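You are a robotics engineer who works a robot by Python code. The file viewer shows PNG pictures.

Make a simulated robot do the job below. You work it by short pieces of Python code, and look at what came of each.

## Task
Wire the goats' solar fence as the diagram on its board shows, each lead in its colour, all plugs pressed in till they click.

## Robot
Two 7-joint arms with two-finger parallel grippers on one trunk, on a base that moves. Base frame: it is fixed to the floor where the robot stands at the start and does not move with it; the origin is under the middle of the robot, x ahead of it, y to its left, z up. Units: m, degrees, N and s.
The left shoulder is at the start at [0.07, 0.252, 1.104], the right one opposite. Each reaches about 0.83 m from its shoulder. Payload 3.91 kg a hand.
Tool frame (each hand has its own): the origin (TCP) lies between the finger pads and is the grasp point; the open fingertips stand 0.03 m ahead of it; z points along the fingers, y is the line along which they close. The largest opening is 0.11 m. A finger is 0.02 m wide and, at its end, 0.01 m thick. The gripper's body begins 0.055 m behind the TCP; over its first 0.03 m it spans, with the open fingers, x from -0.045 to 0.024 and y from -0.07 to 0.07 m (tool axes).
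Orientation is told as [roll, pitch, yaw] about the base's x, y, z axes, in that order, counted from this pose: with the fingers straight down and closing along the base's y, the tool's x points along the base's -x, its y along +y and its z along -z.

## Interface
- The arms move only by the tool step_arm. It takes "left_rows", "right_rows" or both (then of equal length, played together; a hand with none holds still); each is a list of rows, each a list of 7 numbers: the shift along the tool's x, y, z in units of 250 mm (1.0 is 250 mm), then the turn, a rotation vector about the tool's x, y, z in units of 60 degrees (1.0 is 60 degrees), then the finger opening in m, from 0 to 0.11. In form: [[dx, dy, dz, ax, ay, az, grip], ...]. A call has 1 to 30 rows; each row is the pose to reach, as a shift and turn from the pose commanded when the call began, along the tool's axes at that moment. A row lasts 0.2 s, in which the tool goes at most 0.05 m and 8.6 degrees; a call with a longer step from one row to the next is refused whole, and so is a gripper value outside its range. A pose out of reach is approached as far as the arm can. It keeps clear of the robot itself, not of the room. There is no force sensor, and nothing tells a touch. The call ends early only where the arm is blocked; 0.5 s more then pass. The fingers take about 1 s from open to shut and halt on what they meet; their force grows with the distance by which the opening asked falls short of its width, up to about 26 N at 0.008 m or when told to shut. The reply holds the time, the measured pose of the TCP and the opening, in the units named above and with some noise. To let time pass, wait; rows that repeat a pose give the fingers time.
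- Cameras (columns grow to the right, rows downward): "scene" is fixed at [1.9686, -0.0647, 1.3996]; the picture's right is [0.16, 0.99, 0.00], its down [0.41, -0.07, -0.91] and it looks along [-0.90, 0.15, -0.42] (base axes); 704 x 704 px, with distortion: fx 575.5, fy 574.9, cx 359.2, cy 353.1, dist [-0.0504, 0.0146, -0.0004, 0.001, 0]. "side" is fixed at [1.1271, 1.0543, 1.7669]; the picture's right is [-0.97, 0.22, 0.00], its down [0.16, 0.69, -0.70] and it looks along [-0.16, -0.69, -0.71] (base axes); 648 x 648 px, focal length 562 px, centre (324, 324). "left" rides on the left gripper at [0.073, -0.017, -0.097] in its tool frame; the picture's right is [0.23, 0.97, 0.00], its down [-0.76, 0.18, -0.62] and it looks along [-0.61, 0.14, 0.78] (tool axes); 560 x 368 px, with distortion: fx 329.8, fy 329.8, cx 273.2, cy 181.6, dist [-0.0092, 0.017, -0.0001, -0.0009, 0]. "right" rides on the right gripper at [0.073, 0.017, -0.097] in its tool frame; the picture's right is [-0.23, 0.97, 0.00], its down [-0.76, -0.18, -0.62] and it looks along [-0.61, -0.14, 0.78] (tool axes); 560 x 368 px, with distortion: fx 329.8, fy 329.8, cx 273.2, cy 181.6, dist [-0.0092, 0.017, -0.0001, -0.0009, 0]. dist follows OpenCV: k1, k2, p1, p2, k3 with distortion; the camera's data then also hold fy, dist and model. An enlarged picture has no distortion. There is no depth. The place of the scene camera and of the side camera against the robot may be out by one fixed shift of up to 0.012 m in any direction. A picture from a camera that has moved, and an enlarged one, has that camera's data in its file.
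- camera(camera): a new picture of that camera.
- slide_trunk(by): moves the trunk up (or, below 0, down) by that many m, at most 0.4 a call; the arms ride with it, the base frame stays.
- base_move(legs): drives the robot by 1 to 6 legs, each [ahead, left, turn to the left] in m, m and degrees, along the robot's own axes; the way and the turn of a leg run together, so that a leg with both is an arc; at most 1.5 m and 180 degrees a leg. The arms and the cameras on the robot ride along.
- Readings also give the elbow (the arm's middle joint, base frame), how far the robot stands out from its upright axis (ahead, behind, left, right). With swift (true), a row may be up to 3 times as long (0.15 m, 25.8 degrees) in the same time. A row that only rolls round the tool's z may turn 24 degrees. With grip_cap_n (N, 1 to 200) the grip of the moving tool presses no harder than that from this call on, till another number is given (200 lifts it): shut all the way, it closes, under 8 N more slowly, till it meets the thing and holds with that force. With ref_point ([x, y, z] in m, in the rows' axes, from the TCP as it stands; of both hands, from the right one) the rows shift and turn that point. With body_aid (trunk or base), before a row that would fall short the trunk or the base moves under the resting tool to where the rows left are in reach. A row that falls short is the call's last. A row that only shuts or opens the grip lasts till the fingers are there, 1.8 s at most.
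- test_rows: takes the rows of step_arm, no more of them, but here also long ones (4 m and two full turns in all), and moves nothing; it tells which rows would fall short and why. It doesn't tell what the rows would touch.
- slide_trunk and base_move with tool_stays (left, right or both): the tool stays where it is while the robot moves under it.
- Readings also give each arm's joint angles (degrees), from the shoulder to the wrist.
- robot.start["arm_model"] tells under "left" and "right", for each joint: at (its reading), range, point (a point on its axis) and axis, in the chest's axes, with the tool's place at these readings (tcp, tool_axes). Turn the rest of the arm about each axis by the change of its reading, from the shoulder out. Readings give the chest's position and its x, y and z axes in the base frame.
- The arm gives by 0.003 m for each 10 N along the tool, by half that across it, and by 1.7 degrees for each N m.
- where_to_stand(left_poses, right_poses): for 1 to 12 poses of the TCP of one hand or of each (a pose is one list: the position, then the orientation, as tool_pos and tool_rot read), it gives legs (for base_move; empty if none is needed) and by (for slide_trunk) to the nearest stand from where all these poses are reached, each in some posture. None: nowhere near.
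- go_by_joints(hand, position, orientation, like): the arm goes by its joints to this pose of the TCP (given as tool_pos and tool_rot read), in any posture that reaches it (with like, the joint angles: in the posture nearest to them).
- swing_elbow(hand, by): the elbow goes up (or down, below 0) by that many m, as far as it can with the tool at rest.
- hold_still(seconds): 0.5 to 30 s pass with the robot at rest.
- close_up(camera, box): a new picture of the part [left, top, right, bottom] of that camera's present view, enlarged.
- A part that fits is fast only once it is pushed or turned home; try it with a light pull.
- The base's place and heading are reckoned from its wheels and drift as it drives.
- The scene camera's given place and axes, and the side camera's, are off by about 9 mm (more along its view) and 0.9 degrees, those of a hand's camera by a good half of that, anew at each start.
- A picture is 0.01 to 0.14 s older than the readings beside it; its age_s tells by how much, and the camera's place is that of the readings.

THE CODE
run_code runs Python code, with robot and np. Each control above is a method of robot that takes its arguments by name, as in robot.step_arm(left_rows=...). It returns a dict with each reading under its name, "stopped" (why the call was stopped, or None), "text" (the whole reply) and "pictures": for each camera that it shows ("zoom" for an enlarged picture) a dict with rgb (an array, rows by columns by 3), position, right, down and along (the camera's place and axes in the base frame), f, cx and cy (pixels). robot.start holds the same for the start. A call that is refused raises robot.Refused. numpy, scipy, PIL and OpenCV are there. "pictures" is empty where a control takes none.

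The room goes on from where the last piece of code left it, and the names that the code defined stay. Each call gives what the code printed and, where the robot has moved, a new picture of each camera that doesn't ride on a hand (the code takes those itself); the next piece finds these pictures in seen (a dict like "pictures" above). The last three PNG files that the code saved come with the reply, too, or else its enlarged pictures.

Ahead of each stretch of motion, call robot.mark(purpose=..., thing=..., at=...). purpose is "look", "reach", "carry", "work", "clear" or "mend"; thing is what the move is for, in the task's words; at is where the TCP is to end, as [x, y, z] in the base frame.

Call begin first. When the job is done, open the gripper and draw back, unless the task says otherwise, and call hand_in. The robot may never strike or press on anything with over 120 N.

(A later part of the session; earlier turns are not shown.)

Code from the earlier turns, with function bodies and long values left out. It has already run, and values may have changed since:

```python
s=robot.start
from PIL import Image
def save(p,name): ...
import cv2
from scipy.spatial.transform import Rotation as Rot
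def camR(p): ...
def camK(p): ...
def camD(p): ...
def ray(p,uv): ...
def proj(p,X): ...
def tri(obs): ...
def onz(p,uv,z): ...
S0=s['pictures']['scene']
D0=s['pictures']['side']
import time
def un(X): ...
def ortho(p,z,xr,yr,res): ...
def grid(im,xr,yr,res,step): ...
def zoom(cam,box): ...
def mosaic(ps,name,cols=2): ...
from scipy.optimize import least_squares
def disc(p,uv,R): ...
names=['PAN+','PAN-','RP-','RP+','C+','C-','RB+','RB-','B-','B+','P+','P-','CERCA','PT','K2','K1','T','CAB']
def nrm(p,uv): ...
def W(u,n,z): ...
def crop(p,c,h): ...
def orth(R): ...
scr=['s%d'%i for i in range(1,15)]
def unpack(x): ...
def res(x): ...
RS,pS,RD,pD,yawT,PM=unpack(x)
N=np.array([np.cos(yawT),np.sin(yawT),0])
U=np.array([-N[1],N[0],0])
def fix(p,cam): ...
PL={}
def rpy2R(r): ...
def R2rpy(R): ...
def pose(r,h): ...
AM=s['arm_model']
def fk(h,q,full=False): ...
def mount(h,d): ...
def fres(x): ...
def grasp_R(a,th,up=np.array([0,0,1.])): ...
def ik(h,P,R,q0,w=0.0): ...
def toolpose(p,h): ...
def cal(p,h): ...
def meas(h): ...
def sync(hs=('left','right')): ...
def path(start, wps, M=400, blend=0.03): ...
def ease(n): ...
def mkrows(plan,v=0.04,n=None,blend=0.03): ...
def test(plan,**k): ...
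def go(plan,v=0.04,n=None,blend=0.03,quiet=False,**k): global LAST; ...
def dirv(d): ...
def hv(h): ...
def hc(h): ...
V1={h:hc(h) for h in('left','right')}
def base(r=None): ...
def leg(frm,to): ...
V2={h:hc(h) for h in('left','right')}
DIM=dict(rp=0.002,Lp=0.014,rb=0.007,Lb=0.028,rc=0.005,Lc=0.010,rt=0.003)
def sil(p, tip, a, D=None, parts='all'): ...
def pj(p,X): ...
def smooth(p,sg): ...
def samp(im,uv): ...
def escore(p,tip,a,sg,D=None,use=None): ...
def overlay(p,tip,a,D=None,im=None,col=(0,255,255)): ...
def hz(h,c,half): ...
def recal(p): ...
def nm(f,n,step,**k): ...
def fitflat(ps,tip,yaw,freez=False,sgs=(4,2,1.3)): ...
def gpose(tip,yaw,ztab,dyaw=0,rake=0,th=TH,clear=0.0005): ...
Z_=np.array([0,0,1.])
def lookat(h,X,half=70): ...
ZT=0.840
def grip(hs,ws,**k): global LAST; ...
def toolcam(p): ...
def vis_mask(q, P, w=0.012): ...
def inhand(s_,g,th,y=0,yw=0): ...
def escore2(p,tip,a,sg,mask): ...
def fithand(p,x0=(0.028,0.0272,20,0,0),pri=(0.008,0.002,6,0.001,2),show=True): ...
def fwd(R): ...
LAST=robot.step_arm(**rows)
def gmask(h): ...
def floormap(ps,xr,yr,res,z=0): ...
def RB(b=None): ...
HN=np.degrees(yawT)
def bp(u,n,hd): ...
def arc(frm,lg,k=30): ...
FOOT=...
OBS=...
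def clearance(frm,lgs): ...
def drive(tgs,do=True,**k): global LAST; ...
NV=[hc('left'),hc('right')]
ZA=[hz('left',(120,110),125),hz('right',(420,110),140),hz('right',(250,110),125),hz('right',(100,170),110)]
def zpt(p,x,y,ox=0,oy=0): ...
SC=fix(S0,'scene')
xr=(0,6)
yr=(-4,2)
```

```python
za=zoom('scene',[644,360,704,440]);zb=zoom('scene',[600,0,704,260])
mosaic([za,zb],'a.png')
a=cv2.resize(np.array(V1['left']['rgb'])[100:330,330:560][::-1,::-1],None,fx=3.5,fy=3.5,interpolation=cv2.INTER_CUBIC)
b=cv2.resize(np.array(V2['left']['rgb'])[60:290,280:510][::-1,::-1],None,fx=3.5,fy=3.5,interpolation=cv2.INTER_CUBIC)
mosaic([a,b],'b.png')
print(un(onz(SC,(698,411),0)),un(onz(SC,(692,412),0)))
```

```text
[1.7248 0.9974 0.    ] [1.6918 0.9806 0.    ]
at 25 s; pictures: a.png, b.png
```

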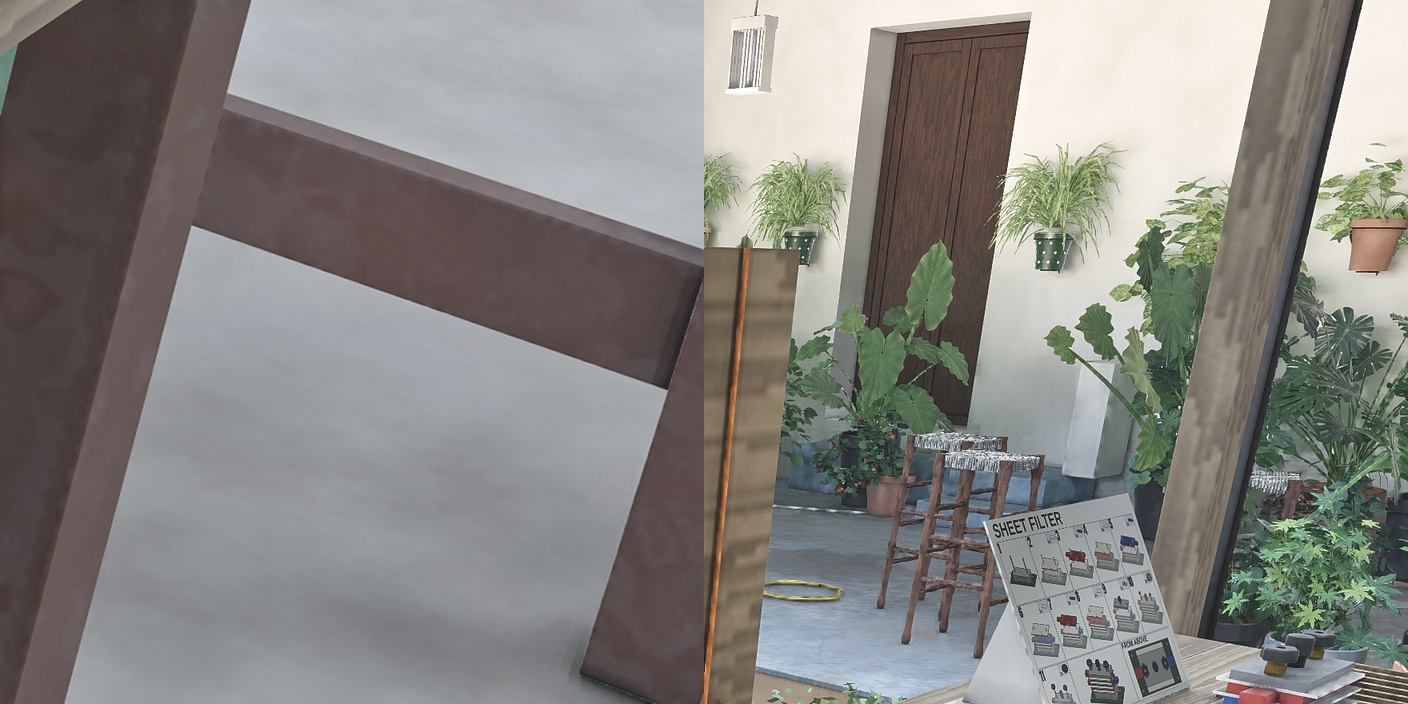

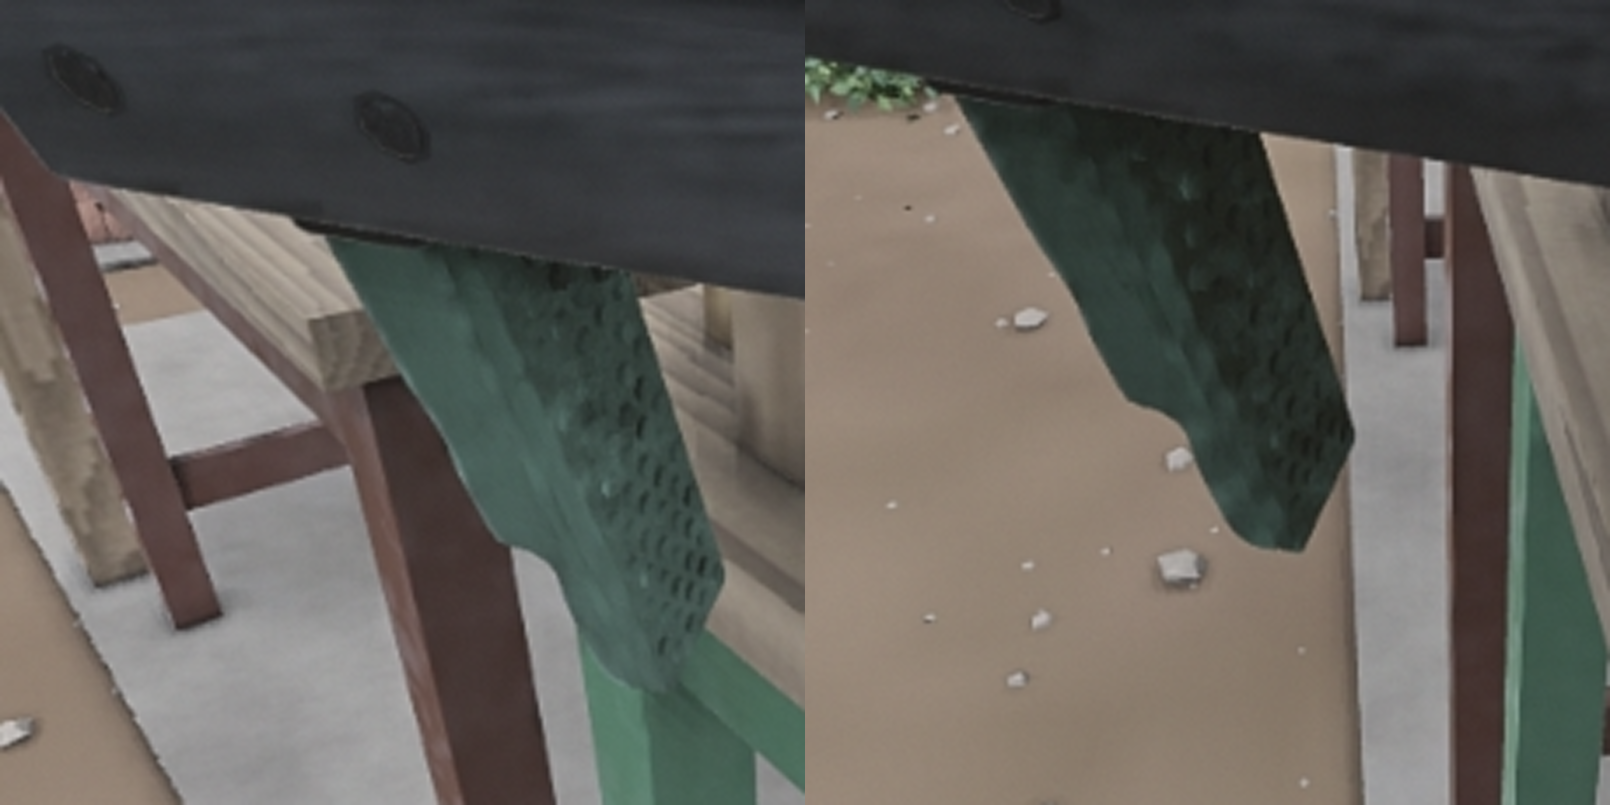

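```python
FOOT=np.array([[0.46,0.19],[0.46,-0.19],[0.38,0.38],[0.38,-0.38],[0.355,0.47],[0.355,-0.47],[0.32,0.51],[0.32,-0.51],[0.2,0.47],[0.2,-0.47],[-0.3,0.3],[-0.3,-0.3],[0,0.38],[0,-0.38],[0.46,0],[0.46,0.1],[0.46,-0.1],[0.42,0.28],[0.42,-0.28]])
OBS={'board':(-0.95,0.27,0.60,0.74),'postB':(-1.15,-1.05,0.49,0.6),'postF':(-1.15,-1.05,1.08,1.2),'table2':(0.37,1.62,0.55,1.22),'postB2':(1.66,1.80,0.49,0.6),'postF2':(1.66,1.80,1.08,1.2),'bush':(2.68,3.3,-1.5,-0.25)}
for t1 in [(-0.5,-0.2,10),(-0.45,-0.25,20),(-0.4,-0.25,30)]:
    drive([bp(*t1),bp(0.4,-0.22,90),bp(1.55,-0.2,80)],do=False)
    A=arc(base(),leg(base(),bp(*t1)),6);B=arc(bp(*t1),leg(bp(*t1),bp(0.4,-0.22,90)),6);print([(round(b[:2]@U[:2],2),round(b[:2]@N[:2],2)) for b in np.r_[A,B]])
    print([clearance(base(),[np.array(leg(base(),bp(*t1)))*f])['board'] for f in (0.001,0.1,0.3,1)],clearance(bp(*t1),[leg(bp(*t1),bp(0.4,-0.22,90))]))
```

```text
[[ -0.302   0.1    40.656]
 [  0.735   0.645  80.   ]
 [  1.149   0.08  -10.   ]] {'board': 0.0, 'postB': 0.11, 'postF': 0.61, 'table2': 0.07, 'postB2': 0.13, 'postF2': 0.72, 'bush': 0.64}
[(np.float64(-0.65), np.float64(0.07)), (np.float64(-0.6), np.float64(0.03)), (np.float64(-0.57), np.float64(-0.02)), (np.float64(-0.54), np.float64(-0.08)), (np.float64(-0.51), np.float64(-0.14)), (np.float64(-0.5), np.float64(-0.2)), (np.float64(-0.5), np.float64(-0.2)), (np.float64(-0.33), np.float64(-0.1)), (np.float64(-0.14), np.float64(-0.05)), (np.float64(0.05), np.float64(-0.06)), (np.float64(0.24), np.float64(-0.11)), (np.float64(0.4), np.float64(-0.22))]
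[0.0, 0.0, 0.0, 0.0] {'board': 0.05, 'postB': 0.29, 'postF': 0.78, 'table2': 0.07, 'postB2': 0.94, 'postF2': 1.23, 'bush': 1.82}
[[ -0.351   0.174  50.656]
 [  0.76    0.493  70.   ]
 [  1.149   0.08  -10.   ]] {'board': 0.0, 'postB': 0.11, 'postF': 0.61, 'table2': 0.1, 'postB2': 0.13, 'postF2': 0.72, 'bush': 0.64}
[(np.float64(-0.65), np.float64(0.07)), (np.float64(-0.59), np.float64(0.02)), (np.float64(-0.54), np.float64(-0.03)), (np.float64(-0.49), np.float64(-0.1)), (np.float64(-0.47), np.float64(-0.17)), (np.float64(-0.45), np.float64(-0.25)), (np.float64(-0.45), np.float64(-0.25)), (np.float64(-0.29), np.float64(-0.16)), (np.float64(-0.12), np.float64(-0.11)), (np.float64(0.06), np.float64(-0.1)), (np.float64(0.24), np.float64(-0.14)), (np.float64(0.4), np.float64(-0.22))]
[0.0, 0.0, 0.0, 0.0] {'board': 0.1, 'postB': 0.35, 'postF': 0.85, 'table2': 0.1, 'postB2': 0.94, 'postF2': 1.23, 'bush': 1.82}
[[ -0.34    0.259  60.656]
 [  0.741   0.392  60.   ]
 [  1.149   0.08  -10.   ]] {'board': 0.0, 'postB': 0.11, 'postF': 0.61, 'table2': 0.12, 'postB2': 0.13, 'postF2': 0.72, 'bush': 0.64}
[(np.float64(-0.65), np.float64(0.07)), (np.float64(-0.57), np.float64(0.03)), (np.float64(-0.51), np.float64(-0.02)), (np.float64(-0.46), np.float64(-0.09)), (np.float64(-0.42), np.float64(-0.17)), (np.float64(-0.4), np.float64(-0.25)), (np.float64(-0.4), np.float64(-0.25)), (np.float64(-0.25), np.float64(-0.18)), (np.float64(-0.09), np.float64(-0.14)), (np.float64(0.08), np.float64(-0.13)), (np.float64(0.24), np.float64(-0.16)), (np.float64(0.4), np.float64(-0.22))]
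[0.0, 0.0, 0.0, 0.0] {'board': 0.13, 'postB': 0.42, 'postF': 0.88, 'table2': 0.12, 'postB2': 0.94, 'postF2': 1.23, 'bush': 1.82}
at 25 s; pictures: none, as the robot has not moved
```

```python
robot.mark(purpose='carry',thing='red lead, round the tables to the front',at=[float(c) for c in W(-0.8,0.9,1.07)])
drive([bp(-0.42,-0.27,25),bp(0.4,-0.26,90),bp(1.55,-0.25,75)])
NV=[hc('left'),hc('right')]
mosaic([cv2.resize(np.array(p['rgb'])[::-1,::-1],None,fx=1.4,fy=1.4) for p in NV],'a.png')
xr=(0,6);yr=(-2,4)
Image.fromarray(floormap(NV,xr,yr,0.008)).save('b.png')
```

```text
[[ -0.368   0.221  55.656]
 [  0.736   0.456  65.   ]
 [  1.145   0.141 -15.   ]] {'board': 0.0, 'postB': 0.11, 'postF': 0.61, 'table2': 0.14, 'postB2': 0.16, 'postF2': 0.75, 'bush': 0.64}
at [ 1.5094 -0.3238] 77.6 None 37.3
at 37 s; pictures: scene, side, a.png, b.png
```

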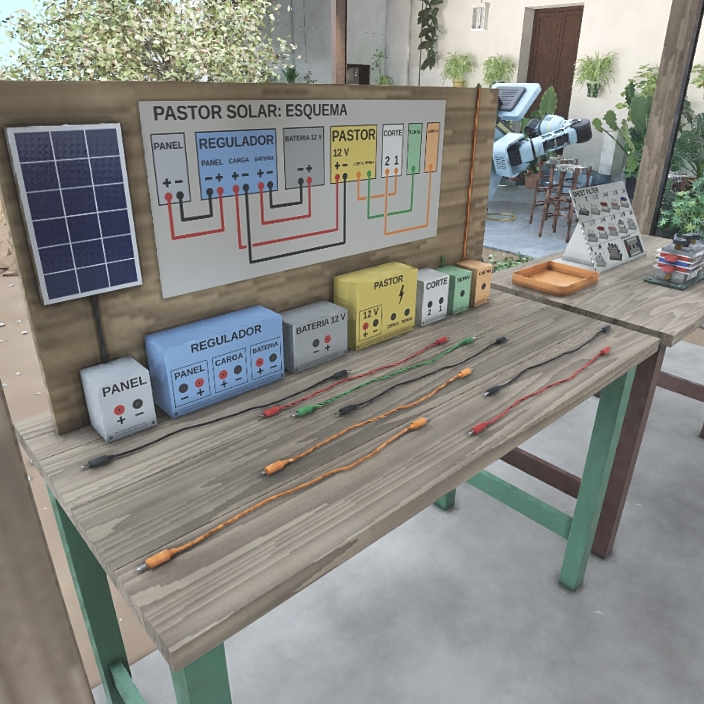

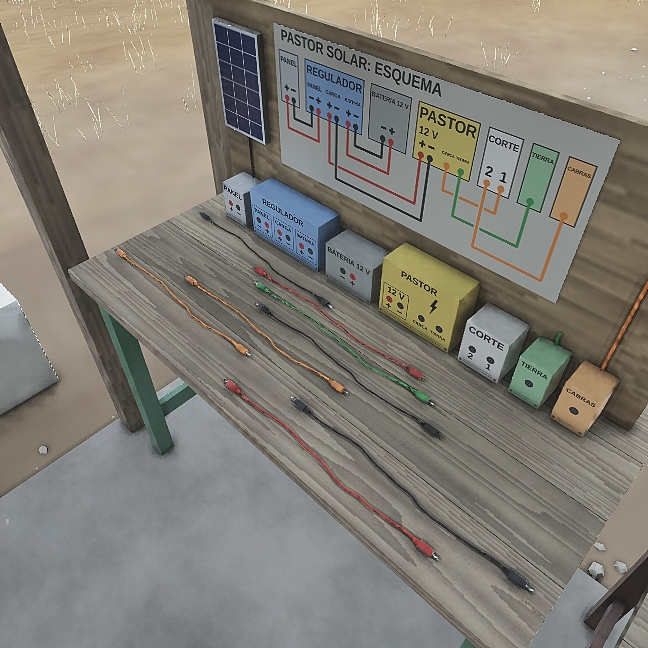

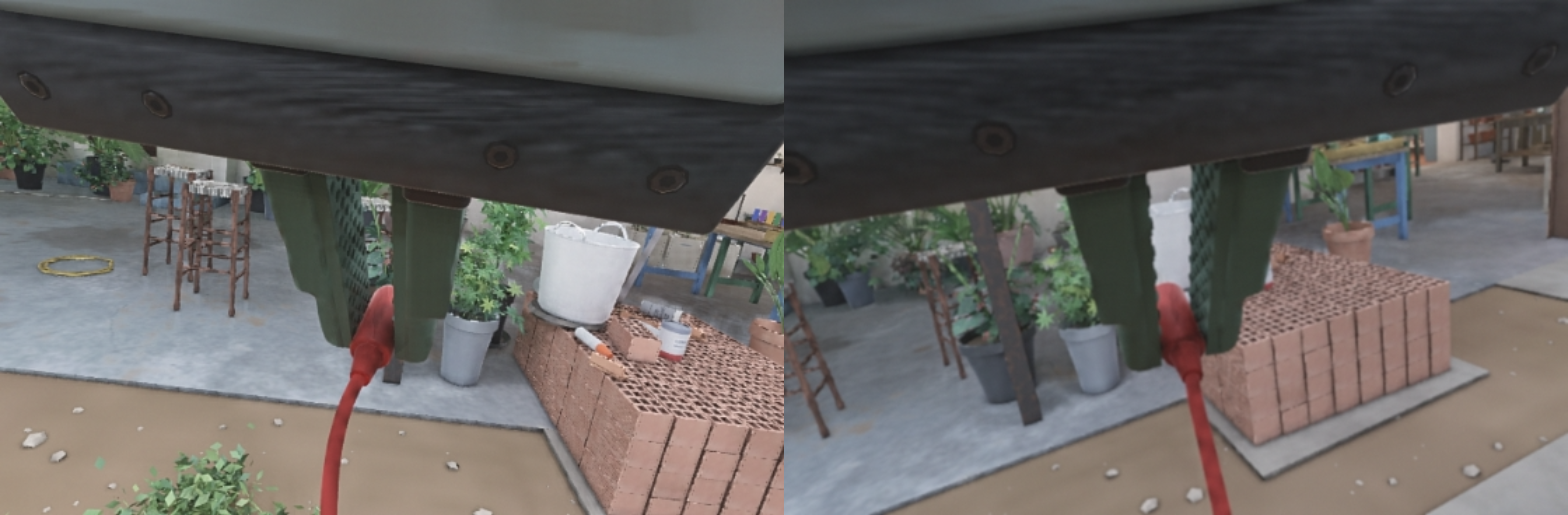

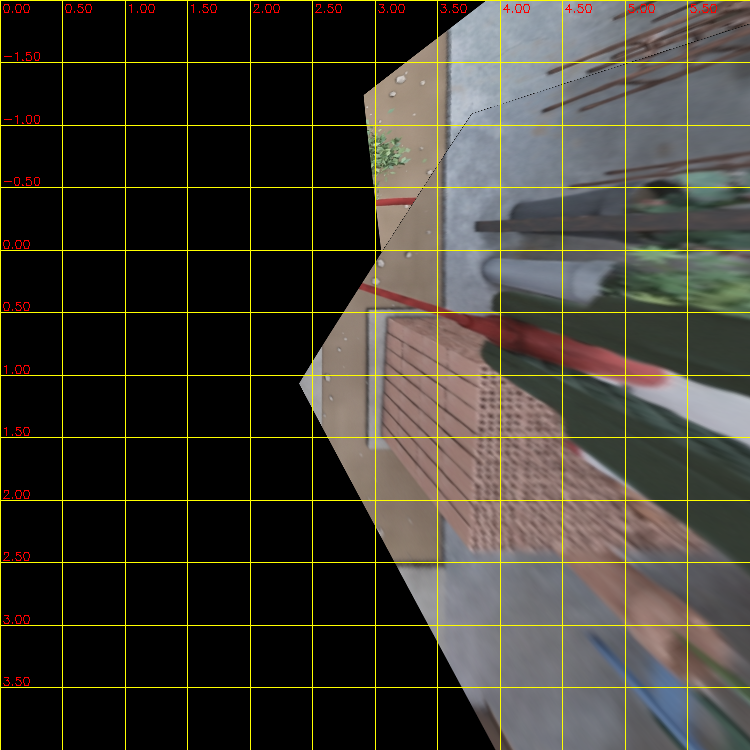

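```python
OBS['bush']=(2.75,3.3,-1.2,-0.5)
drive([bp(2.46,0.05,-3)],do=False)
c=clearance(base(),[leg(base(),bp(2.46,0.05,-3))])
if min(c.values())>0.07:
    drive([bp(2.46,0.05,-3)])
    NV=[hc('left'),hc('right')]
    mosaic([cv2.resize(np.array(p['rgb'])[::-1,::-1],None,fx=1.4,fy=1.4) for p in NV],'a.png')
    xr=(-1,5);yr=(0,6)
    Image.fromarray(floormap(NV,xr,yr,0.008)).save('b.png')
```

```text
[[  0.95    0.576 -80.644]] {'board': 1.12, 'postB': 2.28, 'postF': 2.5, 'table2': 0.32, 'postB2': 0.2, 'postF2': 0.72, 'bush': 0.15}
[[  0.95    0.576 -80.644]] {'board': 1.12, 'postB': 2.28, 'postF': 2.5, 'table2': 0.32, 'postB2': 0.2, 'postF2': 0.72, 'bush': 0.15}
at [2.4482 0.0294] -2.0 None 42.8
at 43 s; pictures: scene, side, a.png, b.png
```

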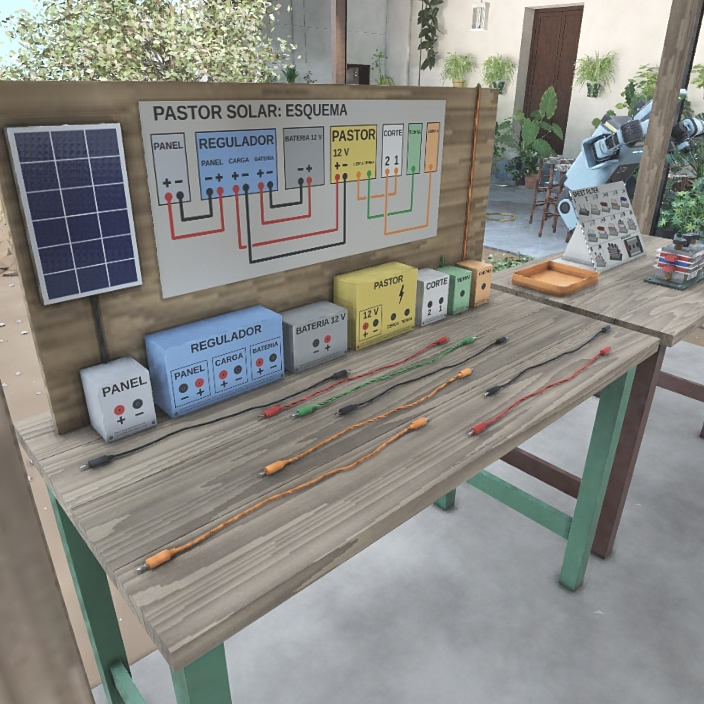

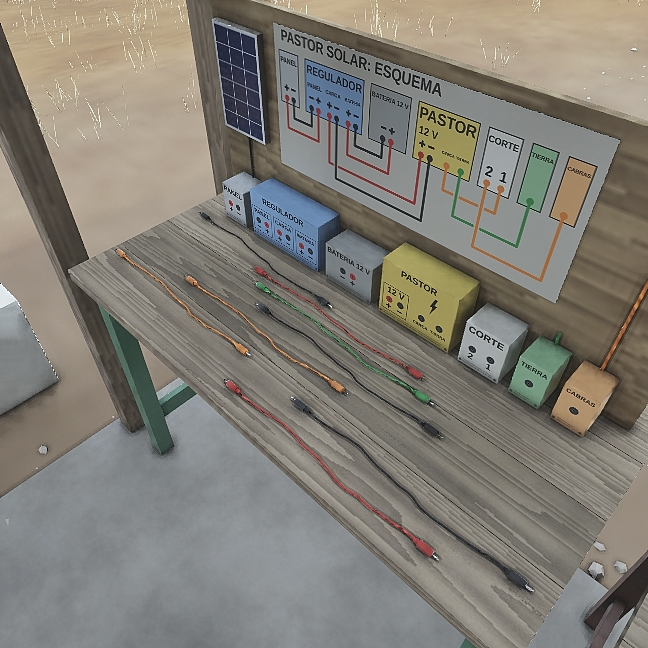

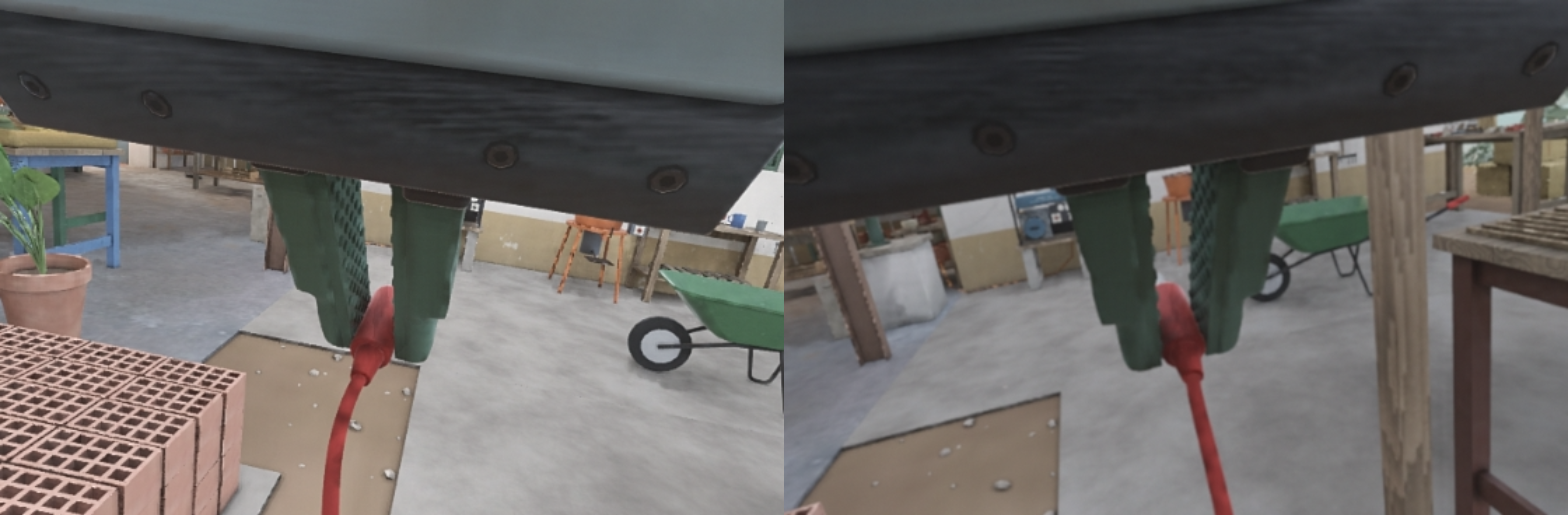

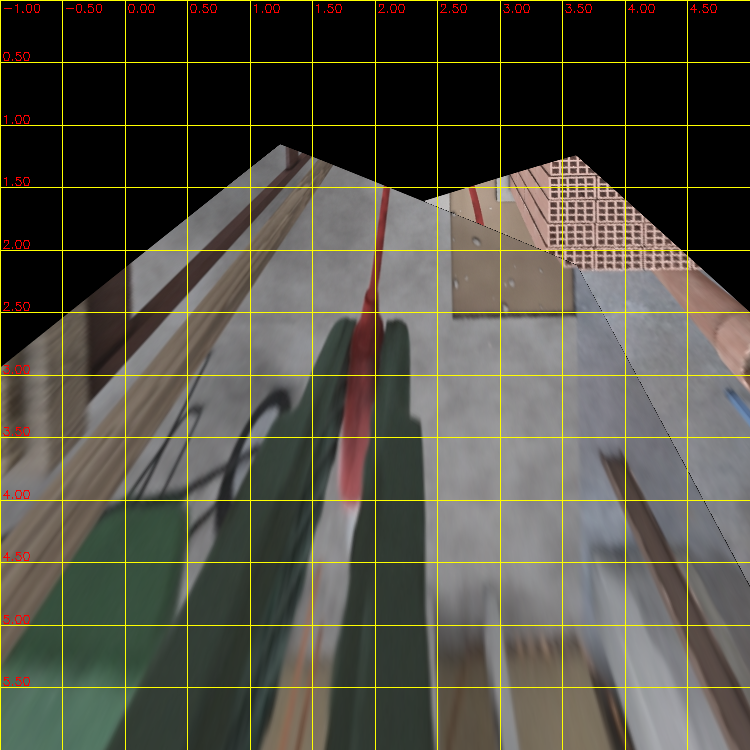

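```python
OBS['barrow']=(-0.3,1.4,2.8,3.5)
T=[bp(2.45,1.4,0),bp(1.85,2.0,-90),bp(1.2,2.0,-95)]
drive(T,do=False)
drive(T)
NV=[hc('left'),hc('right')]
mosaic([cv2.resize(np.array(p['rgb'])[::-1,::-1],None,fx=1.4,fy=1.4) for p in NV],'a.png')
xr=(-3,2);yr=(0,4.5)
Image.fromarray(floormap(NV,xr,yr,0.007)).save('b.png')
```

```text
[[  1.37    0.025   1.956]
 [  0.942  -0.    -90.   ]
 [  0.65    0.028  -5.   ]] {'board': 0.98, 'postB': 2.14, 'postF': 1.9, 'table2': 0.24, 'postB2': 0.13, 'postF2': 0.13, 'bush': 0.24, 'barrow': 0.29}
[[  1.37    0.025   1.956]
 [  0.942  -0.    -90.   ]
 [  0.65    0.028  -5.   ]] {'board': 0.98, 'postB': 2.14, 'postF': 1.9, 'table2': 0.24, 'postB2': 0.13, 'postF2': 0.13, 'bush': 0.24, 'barrow': 0.29}
at [1.1837 2.0757] -93.1 None 58.2
at 59 s; pictures: scene, side, a.png, b.png
```

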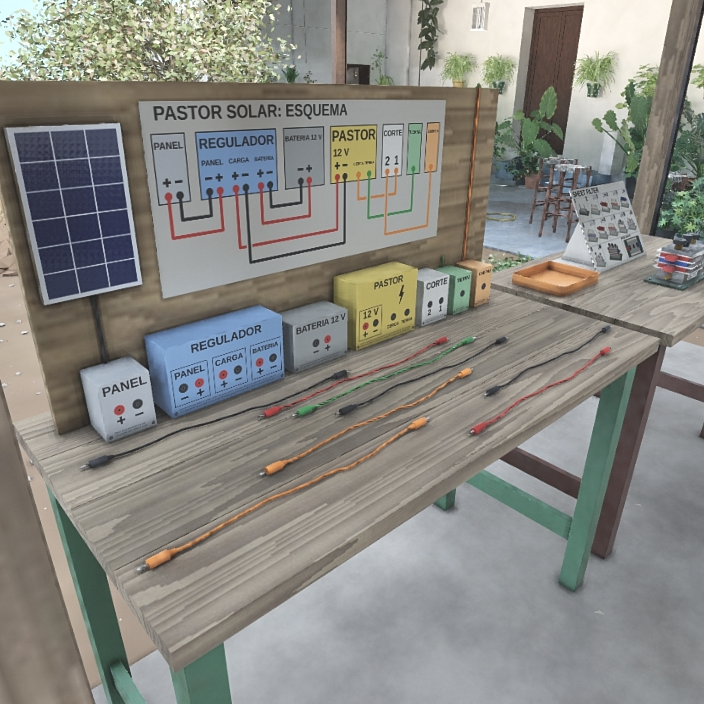

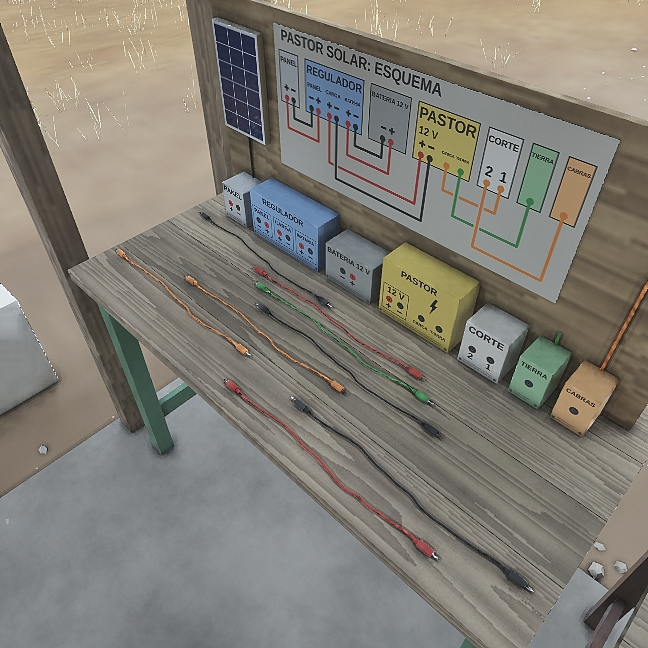

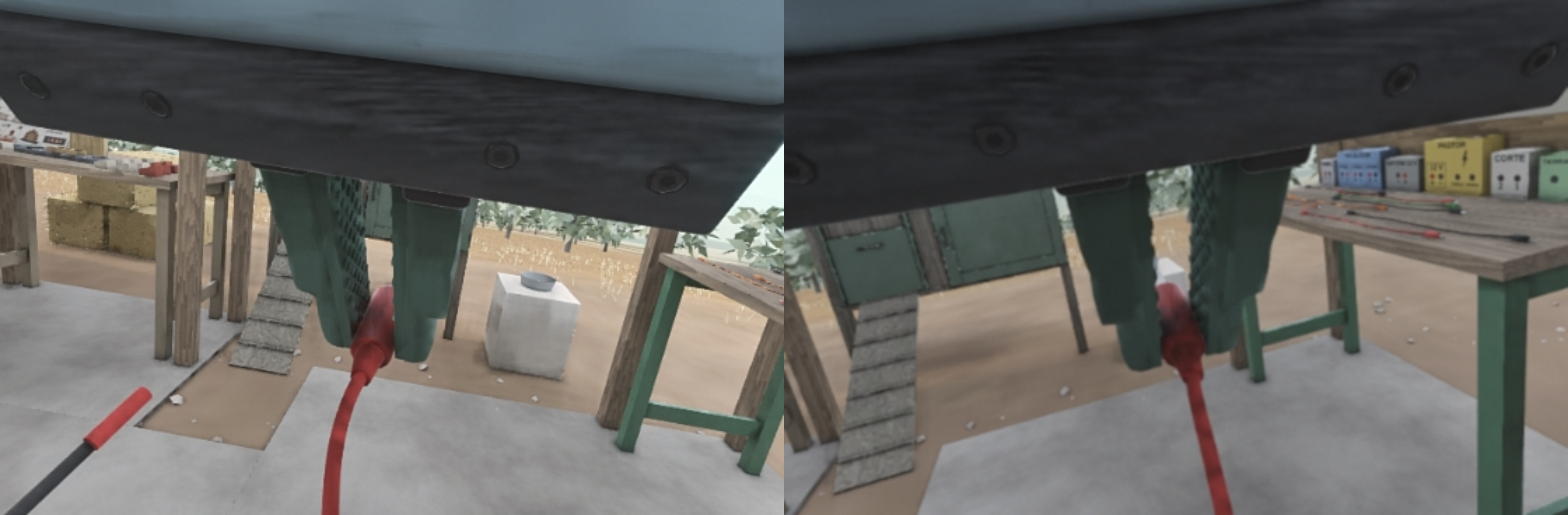

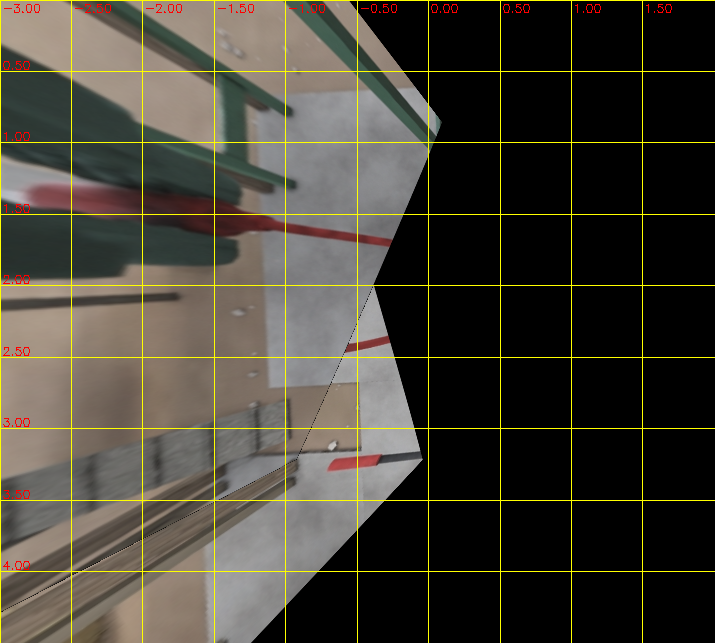

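```python
U0,N0=U.copy(),N.copy();O=np.zeros(3);DZ=-0.0065;YT=yawT
def W(u,n,z): return O+u*U+n*N+np.array([0,0,z])
def un(X): X=np.array(X,float)-O; return np.array([X@U,X@N,X[2]])
def unv(X): X=np.array(X,float); return np.array([X@U,X@N,X[2]])
def setframe(o,yaw):
    global O,U,N,YT,HN
    O=np.array([o[0],o[1],0.]);YT=yaw;HN=np.degrees(yaw);N=np.array([np.cos(yaw),np.sin(yaw),0]);U=np.array([-N[1],N[0],0])
def fix(p,cam):
    q=dict(p);R,pp=(RS,pS) if cam=='scene' else (RD,pD);Q=Rot.from_euler('z',YT-yawT).as_matrix()
    q['position']=O+Q@pp+np.array([0,0,DZ]);q['right'],q['down'],q['along']=R@Q.T;q['cam']=cam;return q
def ortho(p,z,xr,yr,res):
    xs=np.arange(xr[0],xr[1],res);ys=np.arange(yr[0],yr[1],res)
    uu,nn=np.meshgrid(xs,ys); X=O+uu[...,None]*U+nn[...,None]*N+np.array([0,0,z])
    Xc=(X.reshape(-1,3)-p['position'])@camR(p).T
    uv=pj(p,X.reshape(-1,3)); bad=(Xc[:,2]<0.02)|(np.hypot(Xc[:,0],Xc[:,1])>1.3*np.abs(Xc[:,2])); uv[bad]=-10
    uv=uv.reshape(len(ys),len(xs),2).astype(np.float32)
    return cv2.remap(np.array(p['rgb']).astype(np.uint8),uv[...,0],uv[...,1],cv2.INTER_LINEAR)
def clearance(frm,lgs):
    out={k:9 for k in OBS}
    for lg in lgs:
        A=arc(frm,lg);frm=A[-1]
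        for b in A:
            o,R=RB(b);P=o+np.c_[FOOT,np.zeros(len(FOOT))]@R.T-O;u=P@U;n=P@N
            for k,(u0,u1,n0,n1) in OBS.items(): out[k]=min(out[k],np.hypot(np.maximum(0,np.maximum(u0-u,u-u1)),np.maximum(0,np.maximum(n0-n,n-n1))).min())
    return {k:round(float(v),2) for k,v in out.items()}
SK={n:np.array([PM[n][0],PM[n][1],PM[n][2]+DZ]) for n in names+scr}
z1=hz('right',(90,245),95);z2=hz('left',(100,80),100)
mosaic([cv2.resize(np.array(p['rgb'])[::-1,::-1],None,fx=2,fy=2,interpolation=cv2.INTER_CUBIC) for p in (z1,z2)],'a.png',1)
```

```text
at 59 s; pictures: a.png
```

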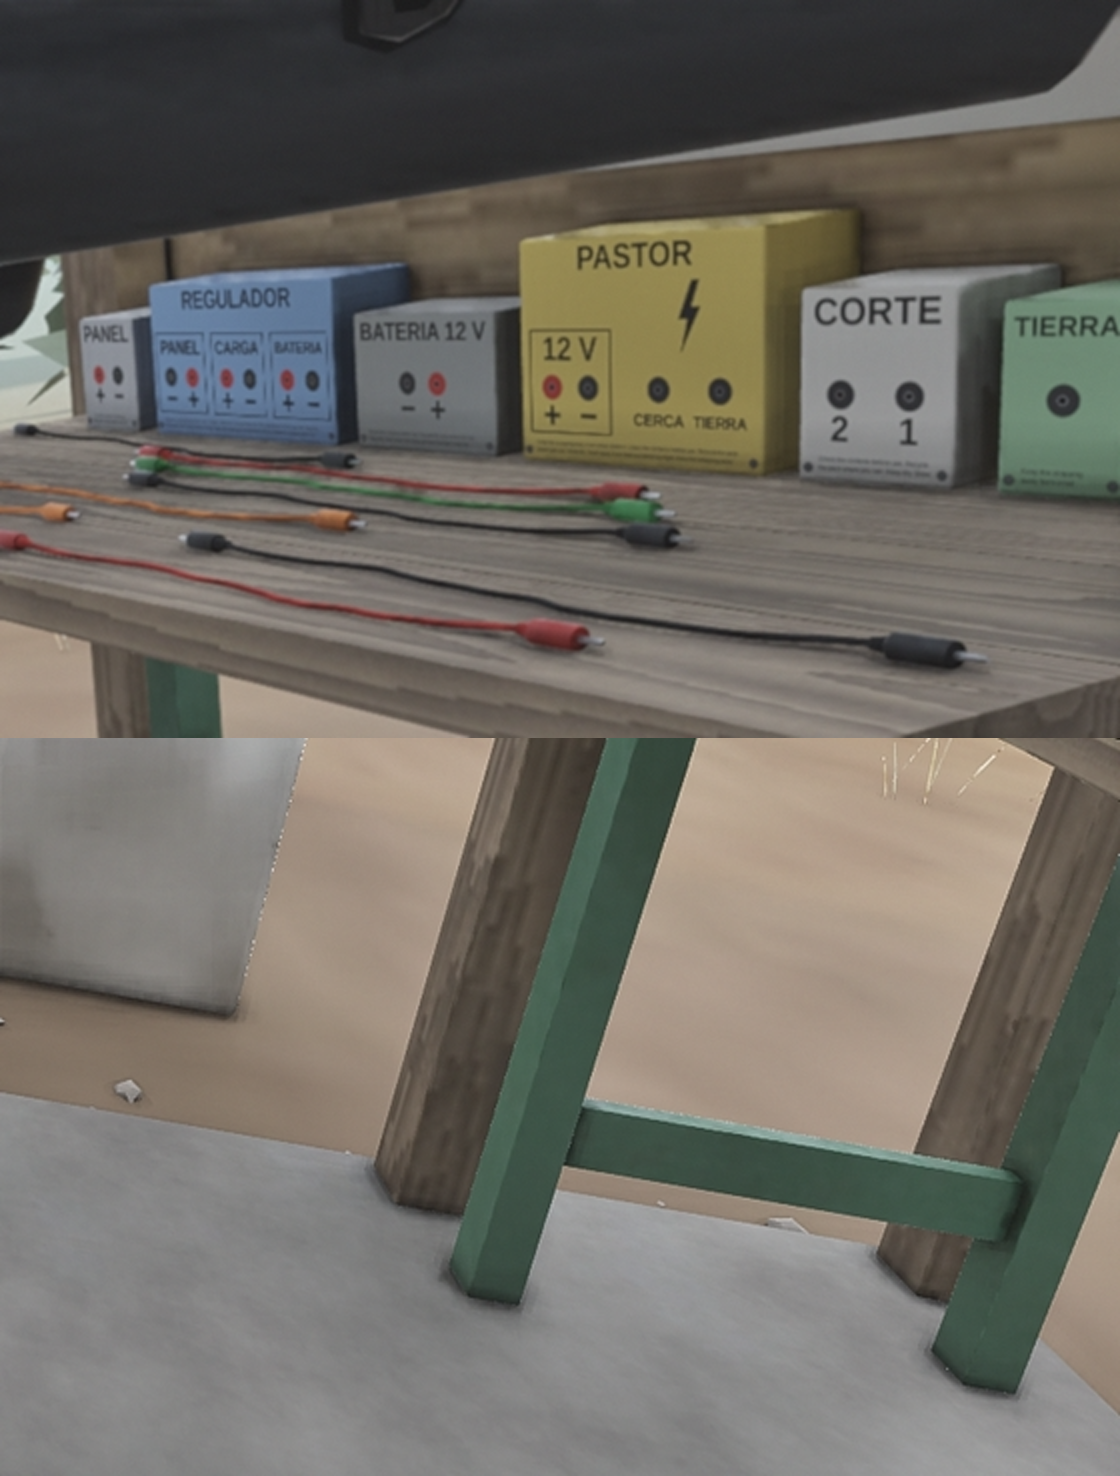

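```python
pts={'PAN+':(99,375),'PAN-':(118,375.5),'RP-':(171,377),'RP+':(193,378),'C+':(227,378.5),'C-':(250,379),'RB+':(287,380),'RB-':(312,381),'B-':(407,383),'B+':(437,384),'P+':(552,387),'P-':(588,388),'CERCA':(657,390),'PT':(720,391.5),'K2':(840,394.5),'K1':(909,396),'T':(1063,400.5),'Gr':(986,659),'Hr':(604,642),'Er':(366,524),'Fr':(78,515),'Dr':(692,542)}
PT0={n:np.array([PL[n][0][0],PL[n][0][1],0.8463]) for n in PL}
hh,ww=z1['rgb'].shape[:2]
obs=[((SK[n] if n in SK else PT0[n]),np.array([ww-uv[0]/2-0.5,hh-uv[1]/2-0.5])) for n,uv in pts.items()]
def f(x):
    n_=dirv(np.degrees(x[2]));u_=np.array([-n_[1],n_[0],0]);X=np.array([[x[0],x[1],0]+T[0]*u_+T[1]*n_+Z_*T[2] for T,_ in obs])
    q=dict(z1);R=camR(z1)@Rot.from_rotvec(N*x[3]+U*x[4]).as_matrix();q['right'],q['down'],q['along']=R
    return np.r_[(pj(q,X)-np.array([o for _,o in obs])).ravel(),x[3:5]/0.01]
o=least_squares(f,[0,0,YT,0,0]);print(o.x,np.degrees(o.x[2]),np.abs(o.fun).max())
setframe(o.x[:2],o.x[2]);b=base();print(un([b[0],b[1],0]),b[2]-HN)
hh,ww=z2['rgb'].shape[:2]
for n,uv in(('post a',(374,1172)),('post b',(396,1204)),('leg a',(450,1268)),('leg b',(468,1298)),('leg c',(519,1304))): print(n,un(onz(z2,(ww-uv[0]/2,hh-(uv[1]-738)/2),0)))
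DD=fix(D0,'side')
for uv in((121,424),(131,433),(143,429),(161,454),(173,449)):print(uv,un(onz(DD,uv,0)))
for uv in((0,108),(15,108),(0,30)):
    o_,d=ray(DD,uv);print(un(o_+d*(1.19-un(o_)[1])/(d@N)),un(o_+d*(-1.06-un(o_)[0])/(d@U)))
```

```text
[ 0.1501  0.0123  0.6305 -0.0007 -0.0007] 36.126375878942596 1.0999506828746917
[1.1568 2.0039 0.    ] -95.9263758789426
post a [-1.165   1.1407  0.    ]
post b [-1.1009  1.137   0.    ]
leg a [-0.9865  1.1181  0.    ]
leg b [-0.9345  1.1185  0.    ]
leg c [-0.9398  1.0626  0.    ]
(121, 424) [-1.1426  1.17    0.    ]
(131, 433) [-1.0805  1.1659  0.    ]
(143, 429) [-1.0636  1.1249  0.    ]
(161, 454) [-0.9247  1.1401 -0.    ]
(173, 449) [-0.9109  1.0978  0.    ]
[-0.9351  1.19    1.288 ] [-1.06    1.1555  1.2382]
[-0.8462  1.19    1.3155] [-1.06    1.1261  1.2288]
[-0.7688  1.19    1.4652] [-1.06    1.0965  1.3806]
at 59 s; pictures: none, as the robot has not moved
```

```python
AX={h:np.array(AM[h]['axis'])/np.linalg.norm(AM[h]['axis'],axis=1)[:,None] for h in AM}
def rodr(a,t):
    K=np.array([[0,-a[2],a[1]],[a[2],0,-a[0]],[-a[1],a[0],0]]);return np.eye(3)+np.sin(t)*K+(1-np.cos(t))*K@K
TA={h:orth(np.array(AM[h]['tool_axes']).T) for h in AM};PTS={h:np.array(AM[h]['point']) for h in AM};AT={h:np.array(AM[h]['at']) for h in AM};RG={h:np.array(AM[h]['range']) for h in AM}
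def fk(h,q,full=False):
    R=np.eye(3);t=np.zeros(3);pts=[];axs=[];dq=np.radians(np.array(q)-AT[h])
    for i in range(7):
        a=AX[h][i];p=PTS[h][i];pts.append(R@p+t);axs.append(R@a);Ri=rodr(a,dq[i]);t=R@(p-Ri@p)+t;R=R@Ri
    P=R@np.array(AM[h]['tcp'])+t;Rt=R@TA[h]
    return (P,Rt,np.array(pts),np.array(axs)) if full else (P,Rt)
def rv(R): return cv2.Rodrigues(R)[0].ravel()
def jac(h,q):
    P,R,pts,ax=fk(h,q,True);return P,R,np.r_[np.cross(ax,P-pts).T,ax.T*0.3]
def solve(h,q,P,R,it=30):
    q=np.array(q,float)
    for i in range(it):
        p,r,J=jac(h,q);e=np.r_[P-p,rv(R@r.T)*0.3]
        if np.linalg.norm(e)<1e-4:break
        d=np.degrees(J.T@np.linalg.solve(J@J.T+1e-4*np.eye(6),e));q=q+d*min(1,15/np.abs(d).max())
    return q,np.linalg.norm(e)
def selfmotion(h,q,step=4,n=25):
    P,R=fk(h,q);out=[np.array(q,float)]
    for sg in(1,-1):
        x=np.array(q,float);prev=None;l=[]
        for i in range(n):
            v=np.linalg.svd(jac(h,x)[2])[2][-1]
            if prev is None: v=v*np.sign(v[2])*sg
            elif v@prev<0:v=-v
            prev=v;x,_=solve(h,x+v*step,P,R,3);l.append(x)
        out=out+l if sg==1 else l[::-1]+out
    return np.array(out)
data=[('left',[133.0,46.6,-97.9,128.4,87.2,-102.4,145.0]),('left',[126.3,43.4,-101.1,118.3,78.2,-97.3,139.6]),('left',[123.1,40.7,-103.4,116.4,75.0,-94.3,141.6]),('left',[145.5,39.7,-89.9,137.1,77.9,-91.5,97.2]),('right',[124.3,45.1,-104.6,116.4,-106.1,92.8,-43.3])]
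for h,q in data:
    Q=selfmotion(h,q);mid=RG[h].mean(1);half=np.diff(RG[h]).ravel()/2;x=(Q-mid)/half
    print(h,q,[ (k,int(np.argmin(c))-25) for k,c in (('p2',(x**2).sum(1)),('p4',(x**4).sum(1)),('p8',(x**8).sum(1)))],'ok',np.where(np.abs(x).max(1)<1)[0][[0,-1]]-25)
q=np.array(data[2][1]);P0,R0=fk('left',q);P1,R1=fk('left',data[3][1]);P,R,_,_=path((P0,R0,0),[(P1,R1,0)],M=30)
for i in range(30): q,e=solve('left',q,P[i],R[i].as_matrix())
print(q)
q=np.array(s['left_joint angles']);P0,R0=fk('left',q);P1,R1=fk('left',data[0][1]);P,R,_,_=path((P0,R0,0),[(P1,R1,0)],M=30)
for i in range(30): q,e=solve('left',q,P[i],R[i].as_matrix())
print(q)
```

```text
left [133.0, 46.6, -97.9, 128.4, 87.2, -102.4, 145.0] [('p2', 14), ('p4', 2), ('p8', -3)] ok [-17   7]
left [126.3, 43.4, -101.1, 118.3, 78.2, -97.3, 139.6] [('p2', 20), ('p4', 3), ('p8', -2)] ok [-19  10]
left [123.1, 40.7, -103.4, 116.4, 75.0, -94.3, 141.6] [('p2', 24), ('p4', 4), ('p8', -1)] ok [-18  12]
left [145.5, 39.7, -89.9, 137.1, 77.9, -91.5, 97.2] [('p2', 12), ('p4', 4), ('p8', 1)] ok [-10  12]
right [124.3, 45.1, -104.6, 116.4, -106.1, 92.8, -43.3] [('p2', 9), ('p4', 1), ('p8', -1)] ok [-17  14]
[145.0246  39.6978 -89.4168 137.1     77.78   -91.8815  97.1179]
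[ 103.4114   43.2906  -64.5466  128.3971   76.6283 -124.735   141.5621]
at 59 s; pictures: none, as the robot has not moved
```

```python
CHP=np.array([0.0495,0,1.1130]);CHR=Rot.from_euler('y',29.54,degrees=True).as_matrix()
def chest(b):
    o,R=RB(b);return o+R@CHP,R@CHR
def solve2(h,q,P,R,it=40,mg=14):
    q=np.array(q,float);lo,hi=RG[h][:,0],RG[h][:,1]
    for i in range(it):
        p,r,J=jac(h,q);e=np.r_[P-p,rv(R@r.T)*0.3];Ji=J.T@np.linalg.inv(J@J.T+1e-4*np.eye(6))
        g=np.maximum(0,lo+mg-q)-np.maximum(0,q-hi+mg);g[3]=0;v=np.linalg.svd(J)[2][-1]
        dn=v*(v@g)*0.8
        if np.linalg.norm(e)<1e-4 and np.abs(dn).max()<0.1:break
        d=np.degrees(Ji@e)+dn;q=q+d*min(1,15/np.abs(d).max())
    return q,np.linalg.norm(e)
def armpts(h,q,b):
    cp,cr=chest(b);P,R,pts,_=fk(h,q,True);S_,E,Wr=[cp+cr@pts[i] for i in(1,3,5)];t=np.linspace(0,1,8)[:,None]
    return np.r_[S_+(E-S_)*t,E+(Wr-E)*t],E
def postclear(X):
    T=np.array([un(x) for x in X]);return np.hypot(np.maximum(0,T[:,0]+1.07),np.maximum(0,np.maximum(1.09-T[:,1],T[:,1]-1.168))).min()-0.06
def margin(h,q):
    m=np.minimum(q-RG[h][:,0],RG[h][:,1]-q);m[3]=min(144-q[3]+6,(q[3]-25)*0.6);return m.min(),int(m.argmin())+1
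def reach(h,b,P,R,q0):
    cp,cr=chest(b);q,e=solve2(h,q0,cr.T@(P-cp),cr.T@R);return q,(margin(h,q) if e<2e-3 else (-50,0)),postclear(armpts(h,q,b)[0])
QI={'left':np.array([115,35,-95,90,75,-70,80.]),'right':np.array([115,35,-95,90,-105,70,-100.])}
QP={'left':np.array([123,41,-103,110,75,-94,160.]),'right':np.array([123,41,-103,110,-105,94,-20.])}
def pickpose(n):
    a,b=PL[n];d=W(*a)-W(*b);return gpose(W(a[0],a[1],0.8463),np.degrees(np.arctan2(d[1],d[0])),ZT)
def inspose(sk,back=0,x=(0.031,0.0272,20,0,0)):
    tip,a=inhand(*x);R=grasp_R(-N,x[2]);return W(*SK[sk])+N*(back-DIM['Lp'])-R@tip,R
JOBS={'I':('PAN+','RP+'),'A':('PAN-','RP-'),'B':('C+','P+'),'D':('C-','P-'),'C':('PT','T'),'E':('CERCA','K1'),'F':('K2','CAB'),'G':('RB-','B-'),'H':('RB+','B+')}
def evalst(st,ld,what):
    b=bp(st[0],st[1],180+st[2]);out=[];pc=9
    for i,h in enumerate(('left','right')):
        if 'p' in what:
            P,R=pickpose(ld+'lr'[i]);q,m,c=reach(h,b,P+Z_*0.03,R,QP[h]);out.append(m);pc=min(pc,c)
        if 'i' in what:
            P,R=inspose(JOBS[ld][i]);q,m,c=reach(h,b,P,R,QI[h]);out.append(m);pc=min(pc,c)
    return min(out),pc,out
t0=time.time()
for ld in JOBS:
    for what in(['i'] if ld=='I' else ['pi','p','i']):
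        res_=[];uc=np.mean(([PL[ld+'l'][0][0],PL[ld+'r'][0][0]] if 'p' in what else [])+([SK[k][0] for k in JOBS[ld]] if 'i' in what else []))
        for ph in((0,12,24) if uc<-0.5 else (0,)):
          for du in((0,0.08,0.16,0.24,0.32) if uc<-0.5 else (-0.08,0,0.08)):
            for nb in(1.36,1.40,1.45,1.52):
                m,pc,out=evalst((uc+du,nb,ph),ld,what);res_.append((min(m[0],12) if pc>0.03 else -99,round(uc+du,2),nb,ph,round(pc,2),[(round(a),j) for a,j in out]))
        res_.sort(key=lambda r:(-round(r[0]),-r[2]));print(ld,what,[(float(r[1]),)+r[2:4]+(float(r[4]),r[5]) for r in res_[:2]])
print(time.time()-t0)
```

```text
I i [(-0.62, 1.45, 12, 0.04, [(13, 4), (18, 4)]), (-0.62, 1.4, 24, 0.05, [(12, 4), (32, 6)])]
A pi [(-0.57, 1.36, 24, 0.04, [(13, 4), (24, 4), (14, 6), (30, 6)]), (-0.49, 1.36, 24, 0.08, [(10, 4), (22, 4), (14, 6), (21, 4)])]
A p [(-0.6, 1.45, 0, 0.05, [(19, 4), (17, 4)]), (-0.52, 1.4, 0, 0.04, [(24, 6), (15, 6)])]
A i [(-0.62, 1.45, 12, 0.06, [(13, 4), (12, 4)]), (-0.54, 1.4, 24, 0.1, [(12, 4), (24, 4)])]
B pi [(-0.51, 1.45, 0, 0.15, [(16, 6), (26, 4), (22, 6), (27, 4)]), (-0.43, 1.45, 0, 0.18, [(17, 6), (28, 4), (20, 6), (25, 4)])]
B p [(-0.46, 1.45, 0, 0.25, [(17, 6), (21, 6)]), (-0.38, 1.45, 0, 0.26, [(18, 6), (19, 6)])]
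B i [(-0.55, 1.45, 0, 0.15, [(23, 4), (28, 4)]), (-0.47, 1.45, 0, 0.16, [(27, 4), (27, 4)])]
D pi [(-0.36, 1.45, 0, 0.23, [(14, 7), (28, 4), (18, 6), (23, 4)]), (-0.28, 1.45, 0, 0.28, [(16, 6), (26, 4), (16, 6), (16, 4)])]
D p [(-0.35, 1.52, 0, 0.34, [(16, 6), (20, 6)]), (-0.27, 1.52, 0, 0.36, [(18, 6), (18, 6)])]
D i [(-0.52, 1.45, 0, 0.18, [(23, 4), (28, 4)]), (-0.44, 1.45, 0, 0.2, [(27, 4), (27, 4)])]
C pi [(-0.11, 1.45, 0, 0.4, [(24, 6), (19, 4), (14, 6), (26, 4)]), (-0.19, 1.4, 0, 0.32, [(19, 6), (22, 4), (14, 6), (37, 4)])]
C p [(-0.41, 1.52, 0, 0.33, [(16, 4), (22, 6)]), (-0.33, 1.52, 0, 0.34, [(19, 6), (20, 6)])]
C i [(-0.12, 1.45, 0, 0.64, [(17, 4), (27, 4)]), (-0.04, 1.45, 0, 0.65, [(24, 4), (24, 4)])]
E pi [(-0.21, 1.4, 0, 0.23, [(19, 6), (24, 4), (14, 6), (37, 4)]), (-0.29, 1.36, 0, 0.15, [(15, 6), (16, 2), (14, 6), (41, 6)])]
E p [(-0.55, 1.52, 0, 0.1, [(14, 6), (19, 6)]), (-0.47, 1.52, 0, 0.12, [(16, 6), (17, 6)])]
E i [(-0.19, 1.45, 0, 0.58, [(15, 4), (26, 4)]), (-0.11, 1.45, 0, 0.6, [(22, 4), (22, 4)])]
F pi [(-0.24, 1.36, 0, 0.15, [(26, 6), (-6, 2), (-15, 2), (24, 7)]), (-0.4, 1.52, 0, 0.09, [(23, 6), (-50, 0), (14, 6), (-50, 0)])]
F p [(-0.46, 1.52, 0, 0.06, [(21, 6), (14, 6)]), (-0.46, 1.52, 12, 0.08, [(23, 6), (14, 6)])]
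F i [(-0.03, 1.45, 0, 0.73, [(18, 4), (27, 4)]), (0.05, 1.45, 0, 0.74, [(24, 4), (24, 4)])]
G pi [(-0.33, 1.4, 0, 0.26, [(-4, 2), (37, 4), (19, 6), (7, 2)]), (-0.33, 1.36, 0, 0.24, [(-7, 7), (40, 6), (17, 6), (13, 2)])]
G p [(0.08, 1.52, 0, 0.59, [(16, 6), (14, 6)]), (0.08, 1.45, 0, 0.56, [(12, 7), (14, 6)])]
G i [(-0.49, 1.45, 0, 0.25, [(20, 4), (20, 4)]), (-0.57, 1.4, 0, 0.2, [(23, 4), (35, 4)])]
H pi [(-0.39, 1.45, 0, 0.24, [(-4, 7), (27, 4), (15, 6), (12, 4)]), (-0.39, 1.4, 0, 0.21, [(-8, 7), (36, 4), (9, 4), (25, 4)])]
H p [(-0.06, 1.52, 0, 0.44, [(13, 7), (14, 6)]), (-0.06, 1.45, 0, 0.41, [(4, 7), (14, 6)])]
H i [(-0.57, 1.45, 0, 0.21, [(14, 4), (26, 4)]), (-0.49, 1.45, 0, 0.22, [(22, 4), (22, 4)])]
11.240514278411865
at 59 s; pictures: none, as the robot has not moved
```

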